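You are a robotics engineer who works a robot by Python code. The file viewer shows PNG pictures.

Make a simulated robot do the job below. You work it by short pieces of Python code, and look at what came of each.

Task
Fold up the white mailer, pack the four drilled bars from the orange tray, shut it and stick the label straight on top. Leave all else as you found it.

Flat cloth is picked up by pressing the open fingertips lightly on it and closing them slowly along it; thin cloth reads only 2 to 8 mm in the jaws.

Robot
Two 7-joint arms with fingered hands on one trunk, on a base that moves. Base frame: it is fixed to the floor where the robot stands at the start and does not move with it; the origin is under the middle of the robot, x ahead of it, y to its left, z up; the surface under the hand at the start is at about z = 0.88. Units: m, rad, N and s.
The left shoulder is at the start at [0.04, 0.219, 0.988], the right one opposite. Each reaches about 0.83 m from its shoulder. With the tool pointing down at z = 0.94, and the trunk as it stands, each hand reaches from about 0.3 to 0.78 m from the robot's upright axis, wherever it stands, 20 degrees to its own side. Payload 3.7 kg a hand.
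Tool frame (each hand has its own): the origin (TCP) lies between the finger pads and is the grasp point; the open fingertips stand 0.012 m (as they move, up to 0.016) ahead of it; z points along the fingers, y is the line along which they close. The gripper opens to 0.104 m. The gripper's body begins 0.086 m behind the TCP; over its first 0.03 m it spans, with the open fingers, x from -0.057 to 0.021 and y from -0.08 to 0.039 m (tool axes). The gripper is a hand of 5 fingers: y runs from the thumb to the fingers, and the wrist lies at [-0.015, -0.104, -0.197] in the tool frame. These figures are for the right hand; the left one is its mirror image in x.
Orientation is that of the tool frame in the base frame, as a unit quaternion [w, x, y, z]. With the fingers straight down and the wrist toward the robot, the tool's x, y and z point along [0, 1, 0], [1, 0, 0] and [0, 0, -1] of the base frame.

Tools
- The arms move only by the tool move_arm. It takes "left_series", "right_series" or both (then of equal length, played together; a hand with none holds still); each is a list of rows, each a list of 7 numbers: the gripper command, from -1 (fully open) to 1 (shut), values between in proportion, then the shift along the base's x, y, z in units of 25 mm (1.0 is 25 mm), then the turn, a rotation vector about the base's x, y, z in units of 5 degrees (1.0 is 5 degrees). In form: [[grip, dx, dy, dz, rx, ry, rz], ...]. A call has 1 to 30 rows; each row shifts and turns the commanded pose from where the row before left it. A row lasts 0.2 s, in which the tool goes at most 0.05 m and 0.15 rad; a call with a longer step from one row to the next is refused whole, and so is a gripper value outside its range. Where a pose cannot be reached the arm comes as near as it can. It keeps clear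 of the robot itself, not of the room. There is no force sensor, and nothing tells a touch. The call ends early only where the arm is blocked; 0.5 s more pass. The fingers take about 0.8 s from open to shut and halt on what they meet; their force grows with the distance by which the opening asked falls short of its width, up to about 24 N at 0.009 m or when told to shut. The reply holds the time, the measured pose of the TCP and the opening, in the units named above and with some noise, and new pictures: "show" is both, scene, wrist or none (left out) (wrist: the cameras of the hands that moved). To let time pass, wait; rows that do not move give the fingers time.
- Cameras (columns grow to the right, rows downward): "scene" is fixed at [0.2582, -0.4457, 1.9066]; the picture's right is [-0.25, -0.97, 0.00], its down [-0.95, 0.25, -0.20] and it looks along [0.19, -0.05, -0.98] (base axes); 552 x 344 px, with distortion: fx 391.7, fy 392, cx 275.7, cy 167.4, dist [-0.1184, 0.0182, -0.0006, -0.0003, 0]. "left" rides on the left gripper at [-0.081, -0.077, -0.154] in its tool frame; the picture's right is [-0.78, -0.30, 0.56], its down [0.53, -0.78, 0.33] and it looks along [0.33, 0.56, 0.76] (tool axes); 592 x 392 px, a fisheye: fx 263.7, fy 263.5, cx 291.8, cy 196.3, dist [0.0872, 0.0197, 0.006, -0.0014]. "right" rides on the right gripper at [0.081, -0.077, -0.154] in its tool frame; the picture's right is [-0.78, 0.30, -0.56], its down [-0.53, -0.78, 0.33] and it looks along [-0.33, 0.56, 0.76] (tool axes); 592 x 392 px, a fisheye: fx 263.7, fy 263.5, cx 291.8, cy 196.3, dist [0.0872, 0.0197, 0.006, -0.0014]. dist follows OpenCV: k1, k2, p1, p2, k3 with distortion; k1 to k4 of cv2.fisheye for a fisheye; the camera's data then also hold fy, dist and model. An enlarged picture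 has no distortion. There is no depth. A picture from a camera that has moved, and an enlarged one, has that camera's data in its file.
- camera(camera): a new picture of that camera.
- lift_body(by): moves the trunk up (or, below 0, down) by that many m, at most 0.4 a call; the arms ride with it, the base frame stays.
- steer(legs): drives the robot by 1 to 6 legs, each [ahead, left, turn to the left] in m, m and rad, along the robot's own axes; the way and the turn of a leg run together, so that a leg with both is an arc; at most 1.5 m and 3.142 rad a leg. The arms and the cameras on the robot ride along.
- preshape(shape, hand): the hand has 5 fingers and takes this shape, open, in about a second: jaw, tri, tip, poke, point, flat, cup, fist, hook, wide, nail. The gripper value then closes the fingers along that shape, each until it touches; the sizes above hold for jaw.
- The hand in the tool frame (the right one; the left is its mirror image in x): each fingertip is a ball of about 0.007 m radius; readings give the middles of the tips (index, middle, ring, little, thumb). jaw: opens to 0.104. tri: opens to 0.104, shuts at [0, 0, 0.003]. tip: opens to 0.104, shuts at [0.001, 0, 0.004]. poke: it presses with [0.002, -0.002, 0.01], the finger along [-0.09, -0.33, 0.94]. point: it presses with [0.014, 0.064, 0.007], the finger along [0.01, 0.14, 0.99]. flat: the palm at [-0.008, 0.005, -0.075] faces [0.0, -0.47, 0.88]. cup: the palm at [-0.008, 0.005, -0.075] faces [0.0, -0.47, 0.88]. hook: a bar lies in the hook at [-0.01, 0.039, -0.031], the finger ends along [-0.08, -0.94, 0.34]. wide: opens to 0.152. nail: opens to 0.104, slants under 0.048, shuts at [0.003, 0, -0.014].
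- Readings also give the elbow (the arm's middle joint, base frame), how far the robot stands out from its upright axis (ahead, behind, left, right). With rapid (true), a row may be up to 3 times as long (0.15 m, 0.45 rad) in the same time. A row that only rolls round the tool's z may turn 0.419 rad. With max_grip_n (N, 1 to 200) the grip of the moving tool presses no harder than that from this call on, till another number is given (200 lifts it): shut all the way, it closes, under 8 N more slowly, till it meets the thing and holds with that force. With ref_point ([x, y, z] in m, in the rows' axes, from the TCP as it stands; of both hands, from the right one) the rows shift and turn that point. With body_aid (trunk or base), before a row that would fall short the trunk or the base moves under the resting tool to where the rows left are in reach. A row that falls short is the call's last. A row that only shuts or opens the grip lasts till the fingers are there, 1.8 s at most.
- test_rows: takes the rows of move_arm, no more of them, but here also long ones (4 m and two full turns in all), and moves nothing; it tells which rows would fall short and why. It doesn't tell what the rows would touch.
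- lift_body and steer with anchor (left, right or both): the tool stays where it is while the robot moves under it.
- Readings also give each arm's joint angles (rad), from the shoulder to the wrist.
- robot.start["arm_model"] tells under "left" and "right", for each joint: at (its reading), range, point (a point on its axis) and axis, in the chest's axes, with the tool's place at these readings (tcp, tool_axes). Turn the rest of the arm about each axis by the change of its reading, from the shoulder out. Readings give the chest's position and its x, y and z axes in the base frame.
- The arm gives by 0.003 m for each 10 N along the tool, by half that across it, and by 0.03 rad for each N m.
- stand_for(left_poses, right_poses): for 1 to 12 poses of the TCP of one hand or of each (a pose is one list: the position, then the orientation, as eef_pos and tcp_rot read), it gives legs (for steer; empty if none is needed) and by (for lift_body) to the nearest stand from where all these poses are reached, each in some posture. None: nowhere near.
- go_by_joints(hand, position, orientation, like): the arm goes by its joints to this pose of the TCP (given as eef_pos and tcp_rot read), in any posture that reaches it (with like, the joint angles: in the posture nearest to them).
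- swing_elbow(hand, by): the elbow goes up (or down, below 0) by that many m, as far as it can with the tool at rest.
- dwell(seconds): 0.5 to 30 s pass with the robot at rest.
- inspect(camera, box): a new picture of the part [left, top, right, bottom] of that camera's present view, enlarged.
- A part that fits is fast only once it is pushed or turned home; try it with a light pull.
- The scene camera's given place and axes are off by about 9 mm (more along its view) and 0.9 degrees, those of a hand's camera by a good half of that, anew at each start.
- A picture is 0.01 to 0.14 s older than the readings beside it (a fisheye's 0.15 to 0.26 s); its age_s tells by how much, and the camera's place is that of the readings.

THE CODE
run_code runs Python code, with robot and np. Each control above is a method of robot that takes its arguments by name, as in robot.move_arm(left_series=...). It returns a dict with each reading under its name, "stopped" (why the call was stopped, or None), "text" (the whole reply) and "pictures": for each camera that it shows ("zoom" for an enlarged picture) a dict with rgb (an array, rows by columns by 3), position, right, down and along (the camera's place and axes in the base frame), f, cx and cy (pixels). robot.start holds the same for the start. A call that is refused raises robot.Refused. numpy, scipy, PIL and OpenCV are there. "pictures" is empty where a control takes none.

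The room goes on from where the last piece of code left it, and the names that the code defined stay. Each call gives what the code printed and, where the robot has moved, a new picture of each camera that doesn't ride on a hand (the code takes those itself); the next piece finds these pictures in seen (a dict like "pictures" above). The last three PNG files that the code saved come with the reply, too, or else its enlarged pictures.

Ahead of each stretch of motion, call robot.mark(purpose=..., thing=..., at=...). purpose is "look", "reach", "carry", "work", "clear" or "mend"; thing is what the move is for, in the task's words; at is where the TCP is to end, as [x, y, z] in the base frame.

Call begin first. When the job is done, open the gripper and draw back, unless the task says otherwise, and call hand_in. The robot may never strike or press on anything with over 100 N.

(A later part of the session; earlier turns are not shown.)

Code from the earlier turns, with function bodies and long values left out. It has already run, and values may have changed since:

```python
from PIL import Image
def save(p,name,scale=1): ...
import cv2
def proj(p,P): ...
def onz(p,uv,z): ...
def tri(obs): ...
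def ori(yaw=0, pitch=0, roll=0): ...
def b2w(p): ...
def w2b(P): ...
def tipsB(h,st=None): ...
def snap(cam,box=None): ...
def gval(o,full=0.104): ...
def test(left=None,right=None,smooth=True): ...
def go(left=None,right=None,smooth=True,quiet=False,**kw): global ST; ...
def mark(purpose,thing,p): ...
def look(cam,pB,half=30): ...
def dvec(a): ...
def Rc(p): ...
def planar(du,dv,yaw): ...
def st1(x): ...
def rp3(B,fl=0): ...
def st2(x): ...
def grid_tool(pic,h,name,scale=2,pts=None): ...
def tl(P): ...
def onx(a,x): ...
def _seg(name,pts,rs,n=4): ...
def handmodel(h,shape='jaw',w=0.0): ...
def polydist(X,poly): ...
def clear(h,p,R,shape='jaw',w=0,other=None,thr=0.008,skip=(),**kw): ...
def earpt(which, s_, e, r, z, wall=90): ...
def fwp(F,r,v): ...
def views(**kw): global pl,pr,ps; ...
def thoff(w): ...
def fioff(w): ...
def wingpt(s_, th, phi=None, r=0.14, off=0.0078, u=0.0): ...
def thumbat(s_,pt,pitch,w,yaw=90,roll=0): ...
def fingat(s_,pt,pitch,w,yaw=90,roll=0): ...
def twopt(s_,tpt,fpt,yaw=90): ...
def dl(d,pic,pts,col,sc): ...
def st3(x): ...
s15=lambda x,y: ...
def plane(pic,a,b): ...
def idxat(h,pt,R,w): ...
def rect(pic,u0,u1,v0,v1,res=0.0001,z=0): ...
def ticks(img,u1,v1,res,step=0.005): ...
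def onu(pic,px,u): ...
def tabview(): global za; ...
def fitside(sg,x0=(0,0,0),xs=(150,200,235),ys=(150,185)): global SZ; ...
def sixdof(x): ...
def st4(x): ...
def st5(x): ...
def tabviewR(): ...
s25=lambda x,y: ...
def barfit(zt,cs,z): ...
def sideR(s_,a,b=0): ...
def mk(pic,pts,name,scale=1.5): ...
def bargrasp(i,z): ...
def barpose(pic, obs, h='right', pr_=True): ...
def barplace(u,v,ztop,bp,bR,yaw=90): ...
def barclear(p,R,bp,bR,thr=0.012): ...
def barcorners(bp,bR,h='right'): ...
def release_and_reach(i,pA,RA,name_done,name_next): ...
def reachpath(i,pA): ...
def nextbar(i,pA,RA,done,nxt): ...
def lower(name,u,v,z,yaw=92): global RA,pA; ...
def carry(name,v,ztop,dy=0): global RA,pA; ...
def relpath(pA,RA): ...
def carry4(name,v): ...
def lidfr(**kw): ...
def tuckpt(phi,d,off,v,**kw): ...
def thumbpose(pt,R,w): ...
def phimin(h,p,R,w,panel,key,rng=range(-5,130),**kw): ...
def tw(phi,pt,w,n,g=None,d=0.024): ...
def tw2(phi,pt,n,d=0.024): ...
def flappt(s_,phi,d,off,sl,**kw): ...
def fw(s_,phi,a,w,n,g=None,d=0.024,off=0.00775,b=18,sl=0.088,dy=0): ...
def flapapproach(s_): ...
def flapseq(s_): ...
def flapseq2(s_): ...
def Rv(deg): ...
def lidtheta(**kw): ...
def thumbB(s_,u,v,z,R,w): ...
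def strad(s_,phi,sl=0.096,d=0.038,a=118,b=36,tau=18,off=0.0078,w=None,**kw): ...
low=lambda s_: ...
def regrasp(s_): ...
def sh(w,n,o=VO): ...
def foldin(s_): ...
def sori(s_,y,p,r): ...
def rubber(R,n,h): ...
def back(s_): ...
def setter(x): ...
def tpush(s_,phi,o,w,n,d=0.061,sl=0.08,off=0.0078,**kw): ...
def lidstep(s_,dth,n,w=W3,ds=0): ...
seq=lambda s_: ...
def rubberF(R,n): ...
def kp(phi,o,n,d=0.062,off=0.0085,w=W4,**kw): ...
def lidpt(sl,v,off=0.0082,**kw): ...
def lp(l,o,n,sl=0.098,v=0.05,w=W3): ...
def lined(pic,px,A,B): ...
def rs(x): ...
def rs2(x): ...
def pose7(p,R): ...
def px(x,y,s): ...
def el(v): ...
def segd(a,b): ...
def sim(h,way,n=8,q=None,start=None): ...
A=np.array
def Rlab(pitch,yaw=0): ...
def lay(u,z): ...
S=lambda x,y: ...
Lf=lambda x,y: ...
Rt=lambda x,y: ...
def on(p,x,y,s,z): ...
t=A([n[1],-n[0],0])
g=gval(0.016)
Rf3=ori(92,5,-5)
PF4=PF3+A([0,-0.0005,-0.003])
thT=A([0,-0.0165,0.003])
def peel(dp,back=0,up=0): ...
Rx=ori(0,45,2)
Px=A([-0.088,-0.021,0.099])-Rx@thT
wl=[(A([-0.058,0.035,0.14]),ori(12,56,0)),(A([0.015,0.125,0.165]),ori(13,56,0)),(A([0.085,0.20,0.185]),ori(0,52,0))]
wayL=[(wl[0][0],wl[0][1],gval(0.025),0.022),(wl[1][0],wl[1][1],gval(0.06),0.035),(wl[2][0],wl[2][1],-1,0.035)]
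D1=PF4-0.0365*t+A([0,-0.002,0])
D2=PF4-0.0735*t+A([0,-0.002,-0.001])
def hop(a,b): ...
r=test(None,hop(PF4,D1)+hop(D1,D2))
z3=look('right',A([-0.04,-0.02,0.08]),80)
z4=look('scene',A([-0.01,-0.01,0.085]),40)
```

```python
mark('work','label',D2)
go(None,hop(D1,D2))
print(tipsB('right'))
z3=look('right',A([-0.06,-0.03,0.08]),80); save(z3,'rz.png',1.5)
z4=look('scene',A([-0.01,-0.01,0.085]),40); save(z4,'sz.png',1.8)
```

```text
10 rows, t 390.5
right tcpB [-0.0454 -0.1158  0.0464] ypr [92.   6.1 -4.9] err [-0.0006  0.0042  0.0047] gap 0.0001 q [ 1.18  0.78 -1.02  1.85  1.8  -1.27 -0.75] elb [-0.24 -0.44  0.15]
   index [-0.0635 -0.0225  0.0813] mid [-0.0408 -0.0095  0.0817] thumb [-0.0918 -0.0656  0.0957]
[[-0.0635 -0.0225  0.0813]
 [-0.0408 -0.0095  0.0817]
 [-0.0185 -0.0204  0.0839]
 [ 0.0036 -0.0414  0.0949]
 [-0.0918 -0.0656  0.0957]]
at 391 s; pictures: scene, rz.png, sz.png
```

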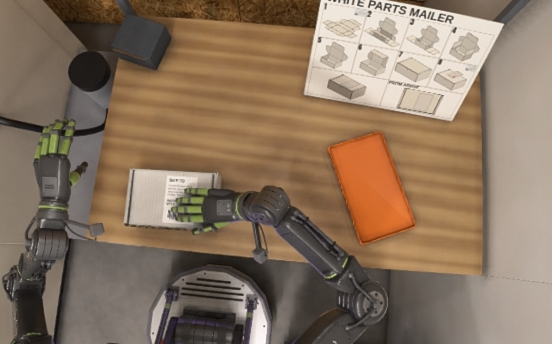

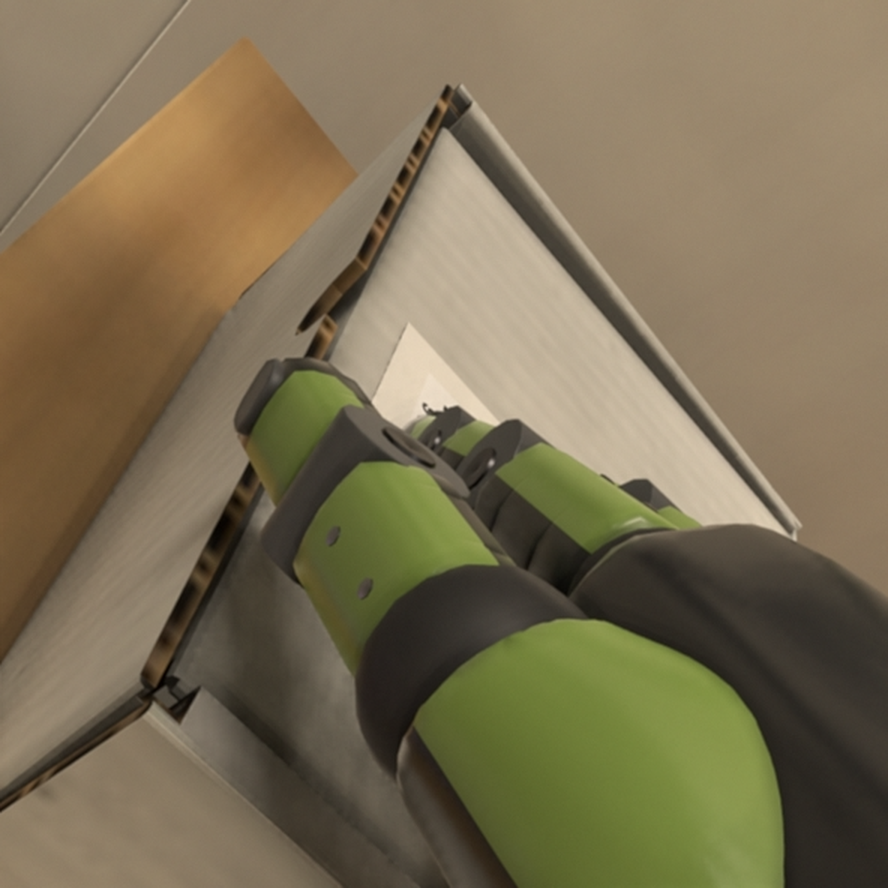

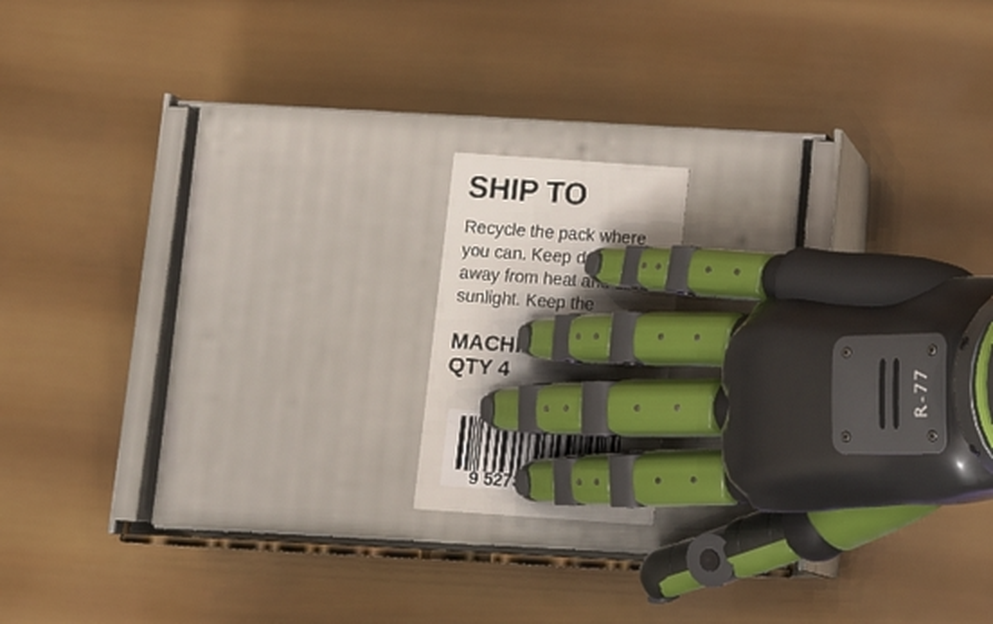

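```python
BOXZ=[118,160,246,240]
zA=snap('scene',BOXZ)
nv_=A([-t[1],t[0],0])
E1=D2+A([0,0,0.004]);E2=E1-0.006*nv_
mark('work','label',E2)
go(None,[(E1,Rf3,-1,-2),(E2,Rf3,-1,-3)])
zB=snap('scene',BOXZ)
def shift(a,b,box):
    x0,y0,x1,y1=box
    g1=cv2.cvtColor(np.asarray(a['rgb']).astype(np.uint8),cv2.COLOR_RGB2GRAY)[y0:y1,x0:x1].astype(np.float32)
    g2=cv2.cvtColor(np.asarray(b['rgb']).astype(np.uint8),cv2.COLOR_RGB2GRAY)[y0:y1,x0:x1].astype(np.float32)
    Wm=np.eye(2,3,dtype=np.float32)
    cc,Wm=cv2.findTransformECC(g1,g2,Wm,cv2.MOTION_TRANSLATION,(3,100,1e-5),None,3)
    return Wm[:,2].round(2),round(cc,3)
print(zA['rgb'].shape)
save(zA,'a.png',1.8);save(zB,'b.png',1.8)
```

```text
5 rows, t 394.6
right tcpB [-0.0448 -0.1197  0.0497] ypr [92.1  6.  -5.1] err [0.0002 0.0063 0.004 ] gap 0.0001 q [ 1.18  0.79 -1.01  1.85  1.81 -1.28 -0.76] elb [-0.24 -0.45  0.15]
   index [-0.063  -0.0276  0.0822] mid [-0.0401 -0.0159  0.0813] thumb [-0.0914 -0.0694  0.0988]
(347, 552, 3)
at 395 s; pictures: scene, a.png, b.png
```

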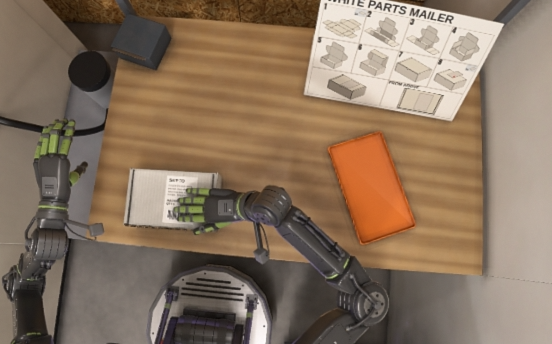

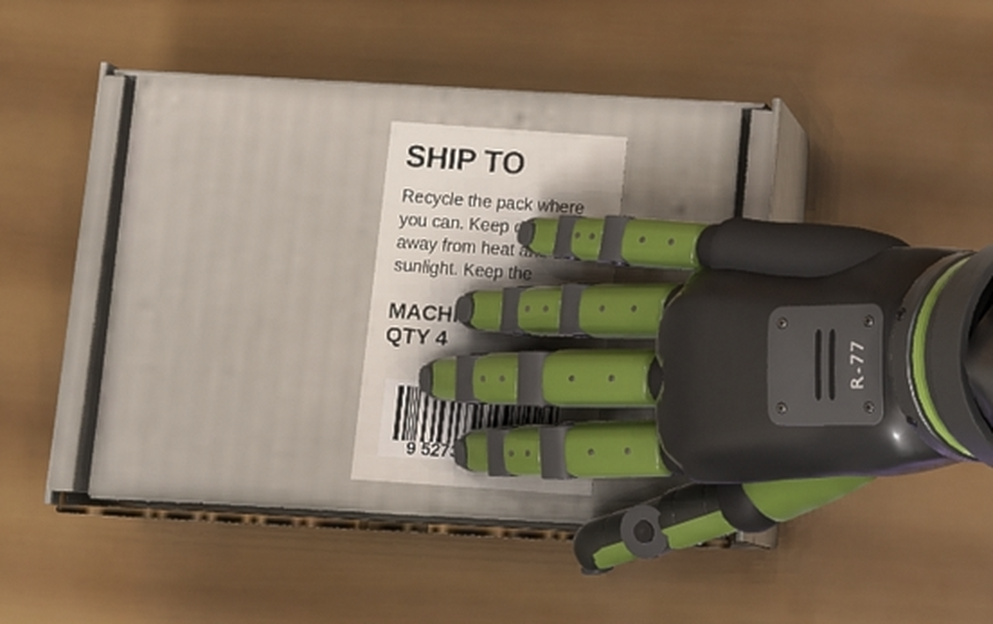

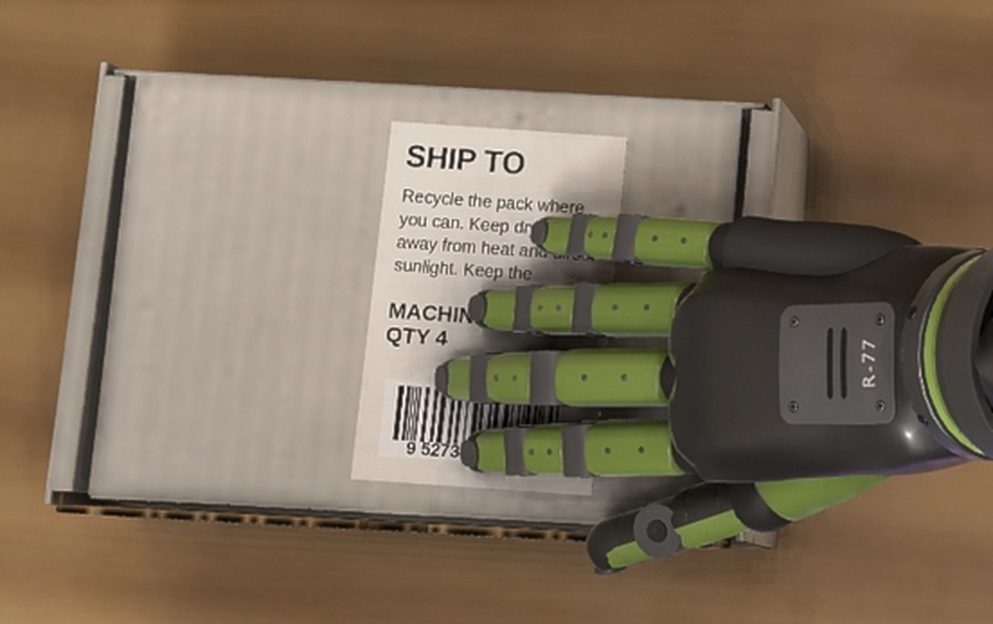

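```python
PE=A([-0.01,-0.26,0.16]);RE=ori(75,14,0)
way=[(E2+A([0,-0.002,0.022]),Rf3,-1,0.011),(A([-0.035,-0.16,0.115]),ori(87,8,-3),-1,0.03),(PE,RE,-1,0.035)]
r=test(None,way)
if 'every row' in r['text']:
    mark('clear','label',PE)
    go(None,way)
    zC=snap('scene',BOXZ);save(zC,'c.png',1.8)
    z3=look('right',A([-0.015,-0.0,0.06]),65); save(z3,'rz.png',1.6)
    zr=snap('right');save(zr,'r.png',2)
```

```text
8 rows: every row is in reach
right fingertips at the last pose, as now bent (base frame): [[0.398, -0.404, 1.089], [0.423, -0.407, 1.087], [0.438, -0.426, 1.09], [0.444, -0.458, 1.096], [0.352, -0.427, 1.102]]
8 rows, t 398.7
right tcpB [-0.0106 -0.2581  0.1586] ypr [75.2 14.1  0.3] err [-0.0006  0.0019 -0.0014] gap 0.0958 q [ 1.3   1.   -0.84  1.57  2.08 -1.45 -0.78] elb [-0.28 -0.49  0.19]
   index [ 0.0005 -0.171   0.205 ] mid [ 0.0256 -0.1661  0.2035] thumb [-0.0379 -0.2053  0.2184]
at 400 s; pictures: scene, c.png, rz.png, r.png
```

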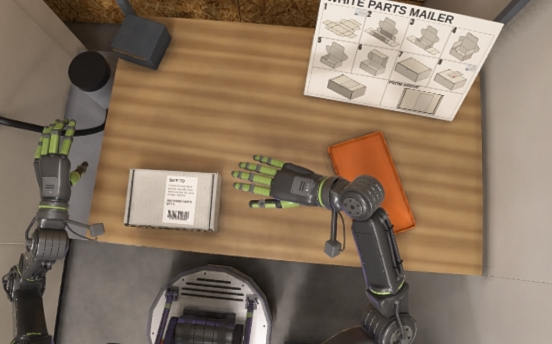

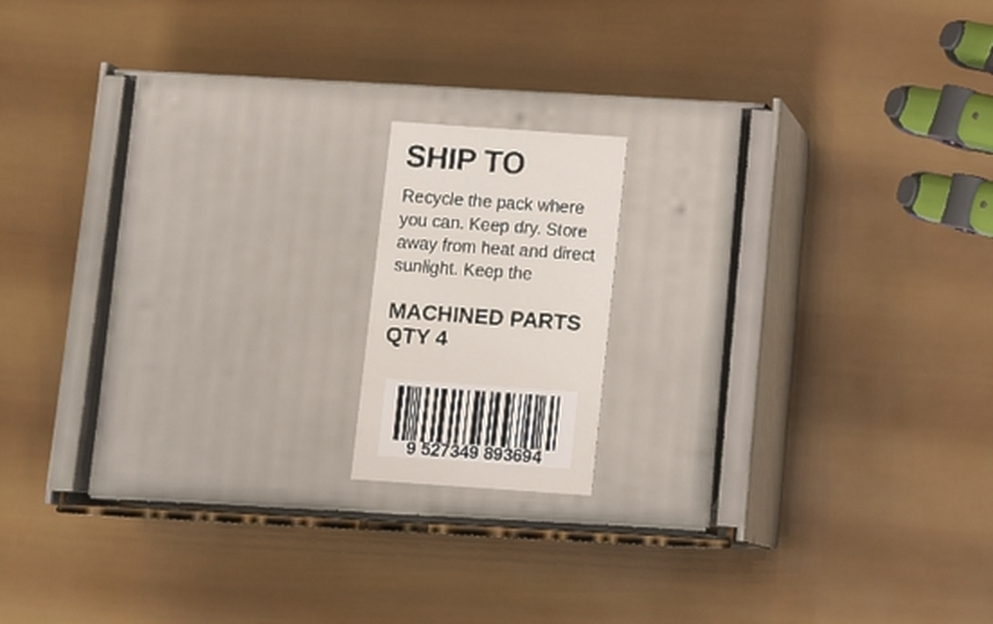

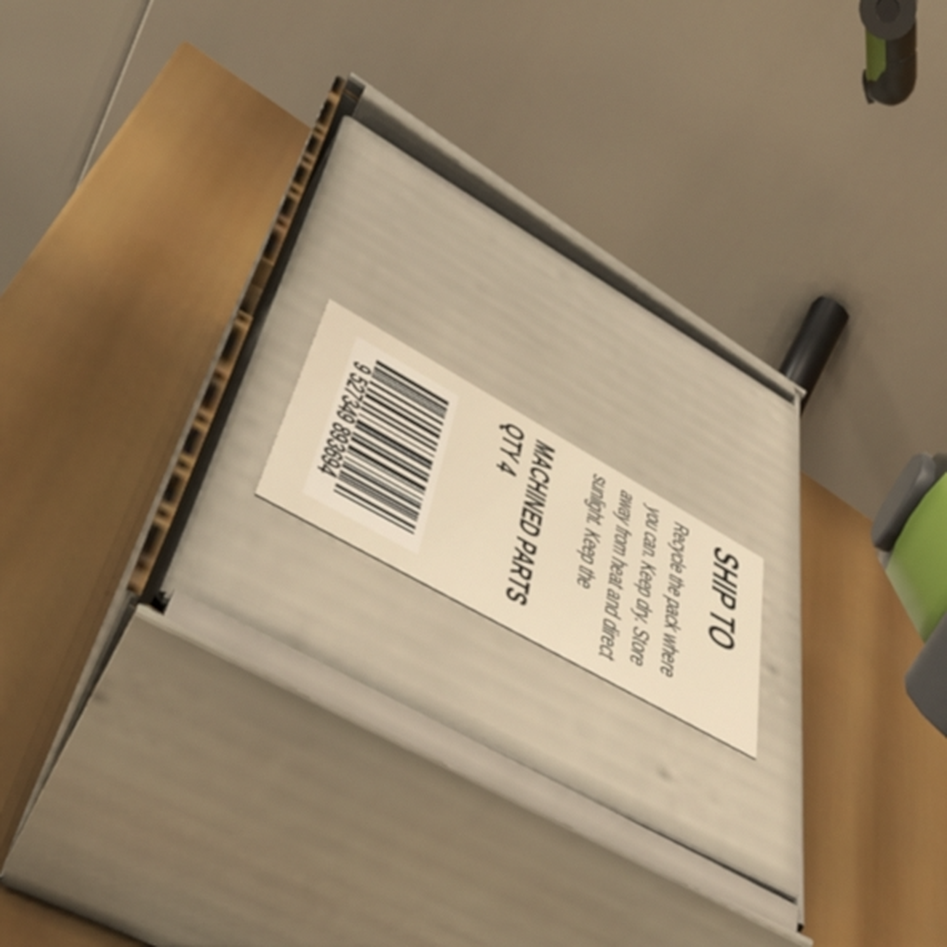

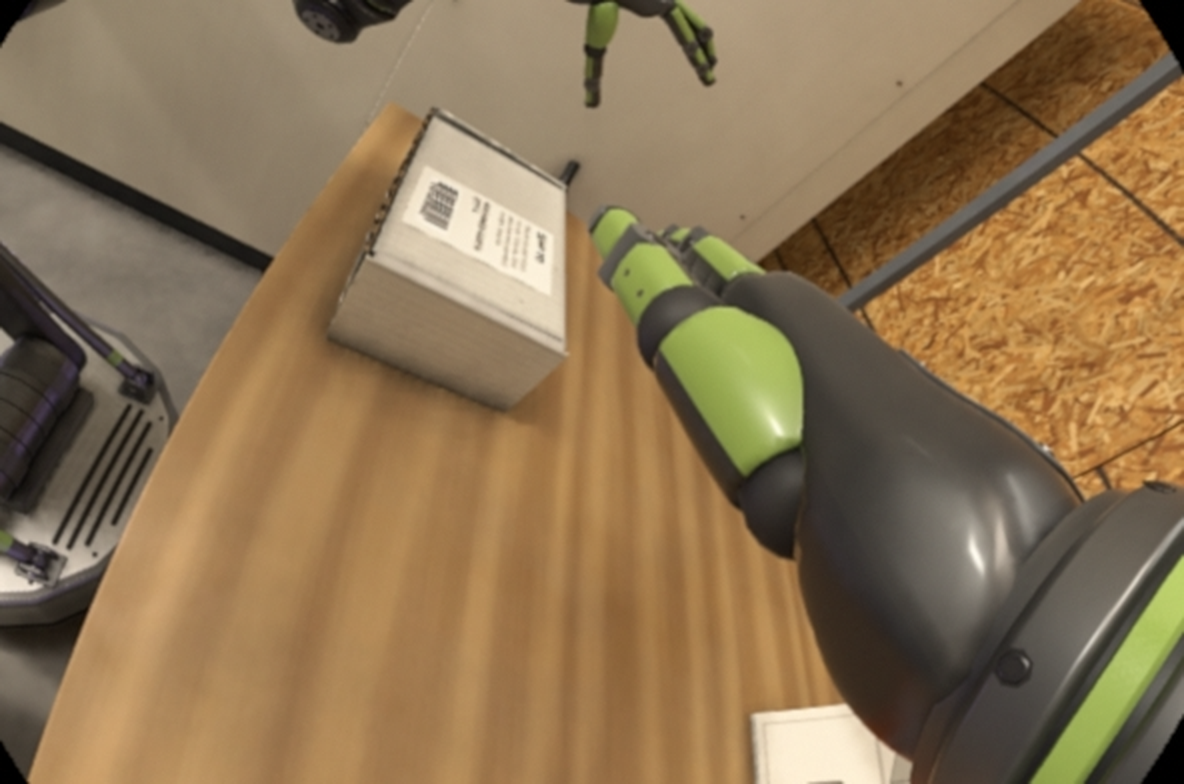

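```python
ST=robot.dwell(seconds=4)
zD=snap('scene',BOXZ)
z3b=look('right',A([-0.015,-0.0,0.06]),65)
print('label shift',shift(zC,zD,(200,60,350,280)),'lid front',shift(z3,z3b,(170,30,260,130)))
def onl(p,x,y,s,z): return w2b(onz(p,px(x,y,s),0.882+z)[0])
lab=[onl(zC,*q,1.8,z) for q,z in (((391,121),.0785),((628,137),.0785),((591,495),.0745),((351,479),.0745))]
lid=[onl(zC,*q,1.8,z) for q,z in (((137,72),.079),((742,103),.079),((711,529),.074),((90,497),.074))]
for nm,c in (('label',lab),('lid',lid)):
    print(nm,'centre',np.mean(c,0),'sides',el(c[0]-c[3])[1:],el(c[1]-c[2])[1:],'ends',el(c[0]-c[1])[1:],el(c[3]-c[2])[1:])
X,e=tri([(zC,px(90,497,1.8)),(z3,px(346,116,1.6))]);print('lid front-left',w2b(X),e)
X,e=tri([(zC,px(591,495,1.8)),(z3,px(256,492,1.6))]);print('label nr',w2b(X),e)
X,e=tri([(zC,px(628,137,1.8)),(z3,px(755,756,1.6))]);print('label fr',w2b(X),e)
s0=np.asarray(robot.start['pictures']['scene']['rgb']).astype(np.uint8);s1=np.asarray(snap('scene')['rgb']).astype(np.uint8)
Image.fromarray(np.vstack([s0,s1])).resize((552*2,344*4),Image.LANCZOS).save('cmp.png')
save(z3b,'rz.png',1.4)
print(ST['left_finger_gap'],ST['right_finger_gap'])
```

```text
label shift (array([0., 0.], dtype=float32), 1.0) lid front (array([ 0.56, -0.27], dtype=float32), 0.996)
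label centre [-0.0169 -0.0226  0.0765] sides (np.float64(-2.5), np.float64(0.1142)) (np.float64(-2.8), np.float64(0.1141)) ends (np.float64(87.4), np.float64(0.0764)) (np.float64(87.5), np.float64(0.0759))
lid centre [-0.0147 -0.0001  0.0765] sides (np.float64(-1.6), np.float64(0.1356)) (np.float64(-1.4), np.float64(0.1356)) ends (np.float64(88.3), np.float64(0.1952)) (np.float64(88.3), np.float64(0.1958))
lid front-left [-0.0788  0.0995  0.074 ] [np.float64(0.0007793710534273039), np.float64(0.0007793710534272885)]
label nr [-0.0748 -0.0582  0.0756] [np.float64(0.0007697461969828688), np.float64(0.0007697461969828029)]
label fr [ 0.0384 -0.0638  0.0798] [np.float64(0.0002887021761354215), np.float64(0.0002887021761352767)]
0.098 0.0958
at 406 s; pictures: scene, cmp.png, rz.png
```

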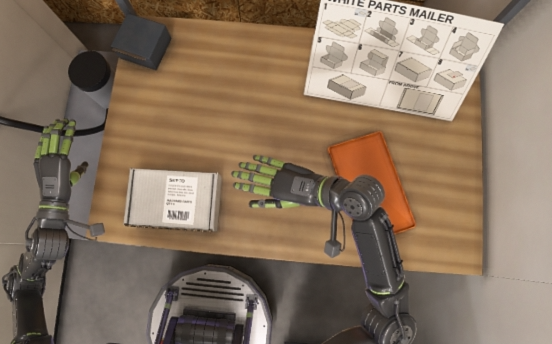

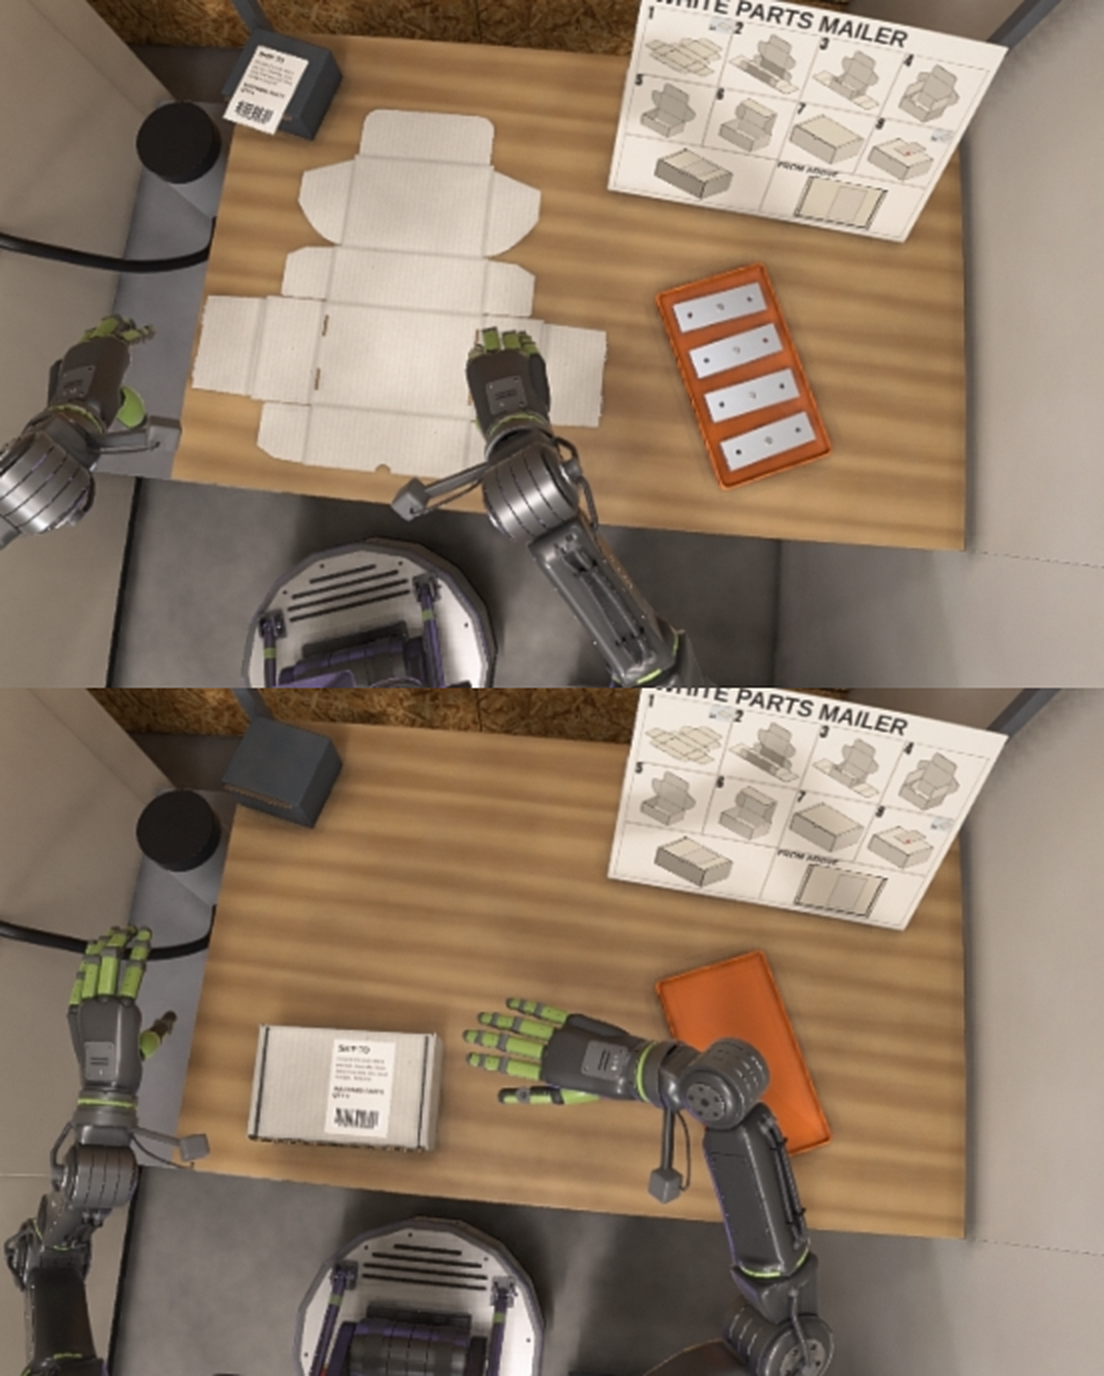

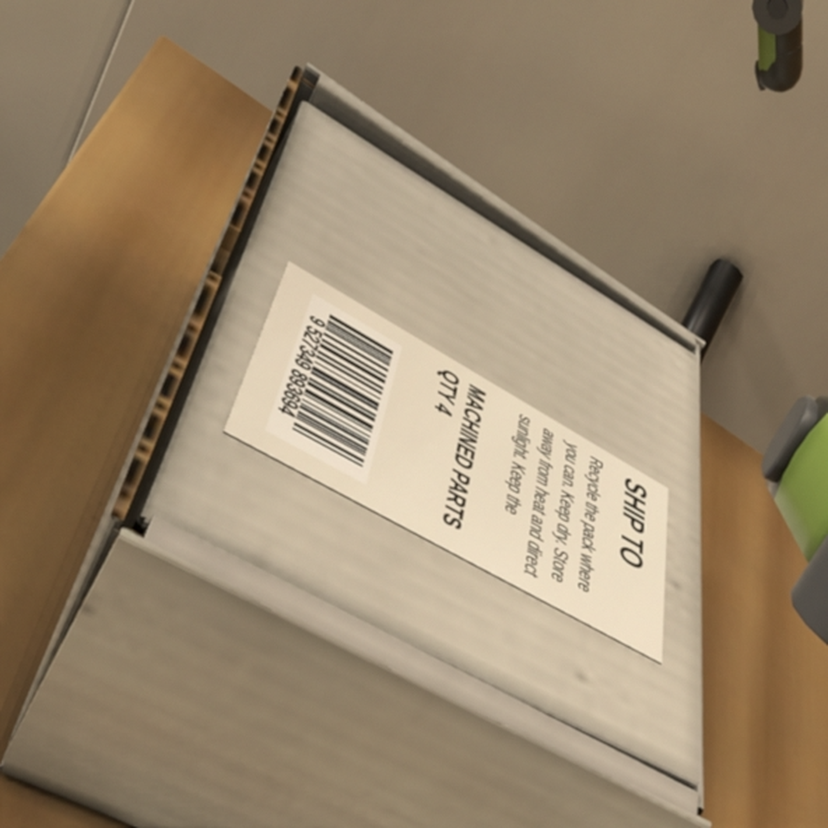

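```python
p=snap('right');uv=proj(p,b2w(A([-0.078,0.098,0.076])))[0];bx=[uv[0]-33,max(uv[1]-33,0),uv[0]+33,max(uv[1]-33,0)+66]
a_=snap('right',bx)
ST=robot.dwell(seconds=15)
b_=snap('right',bx)
Image.fromarray(np.hstack([np.asarray(a_['rgb']),np.asarray(b_['rgb'])]).astype(np.uint8)).save('creep.png')
zE=snap('scene',BOXZ);print(shift(zC,zE,(200,60,350,280)));save(zE,'c.png',1.6)
```

```text
(array([ 0., -0.], dtype=float32), 1.0)
at 424 s; pictures: scene, creep.png, c.png
```

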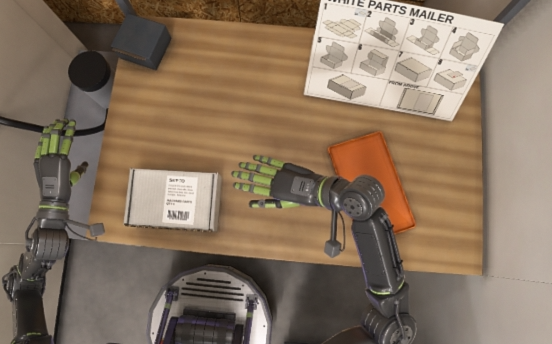

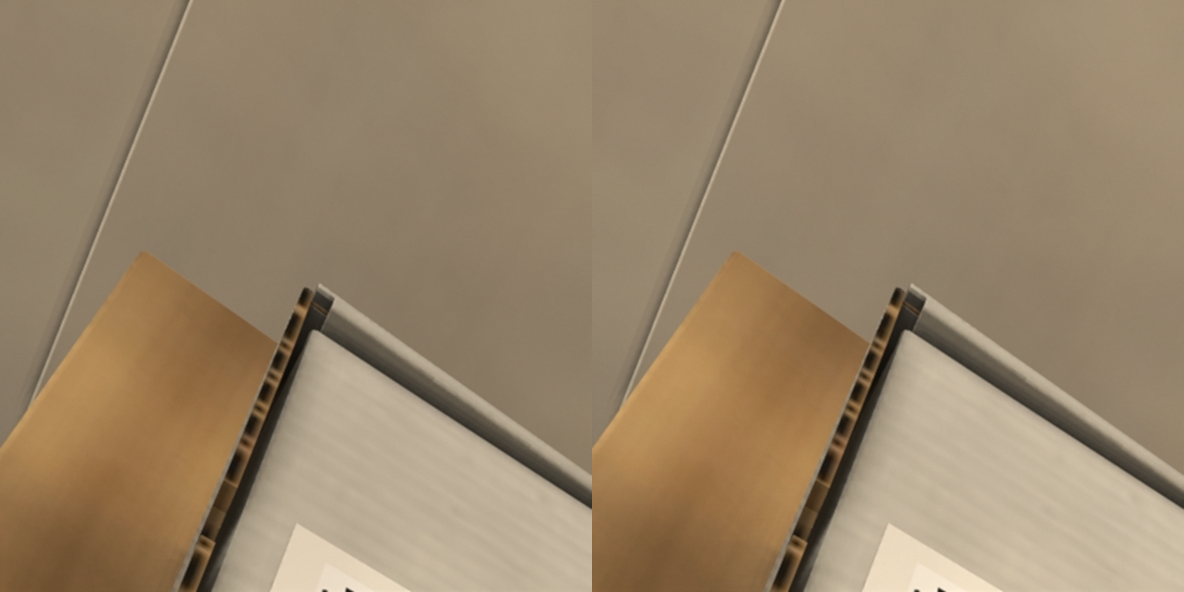

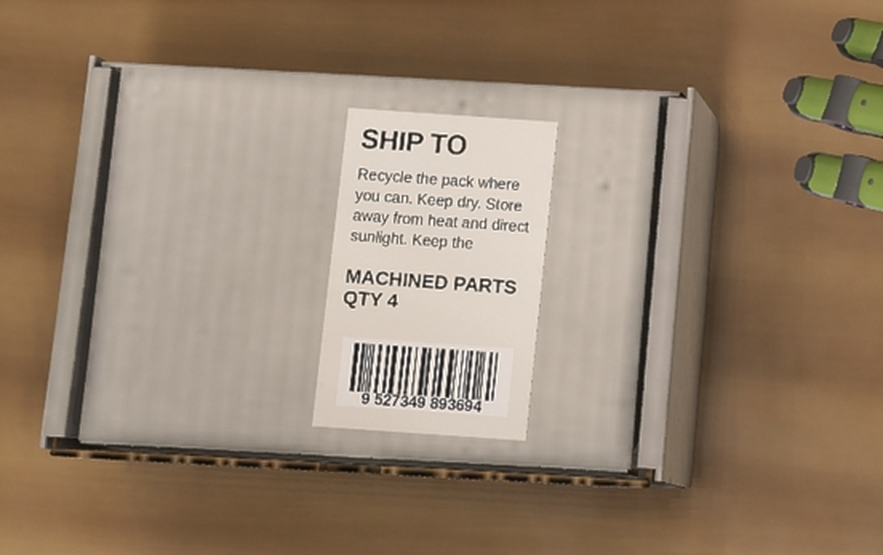

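Request:
hand_in()

```text
Handed in.
```

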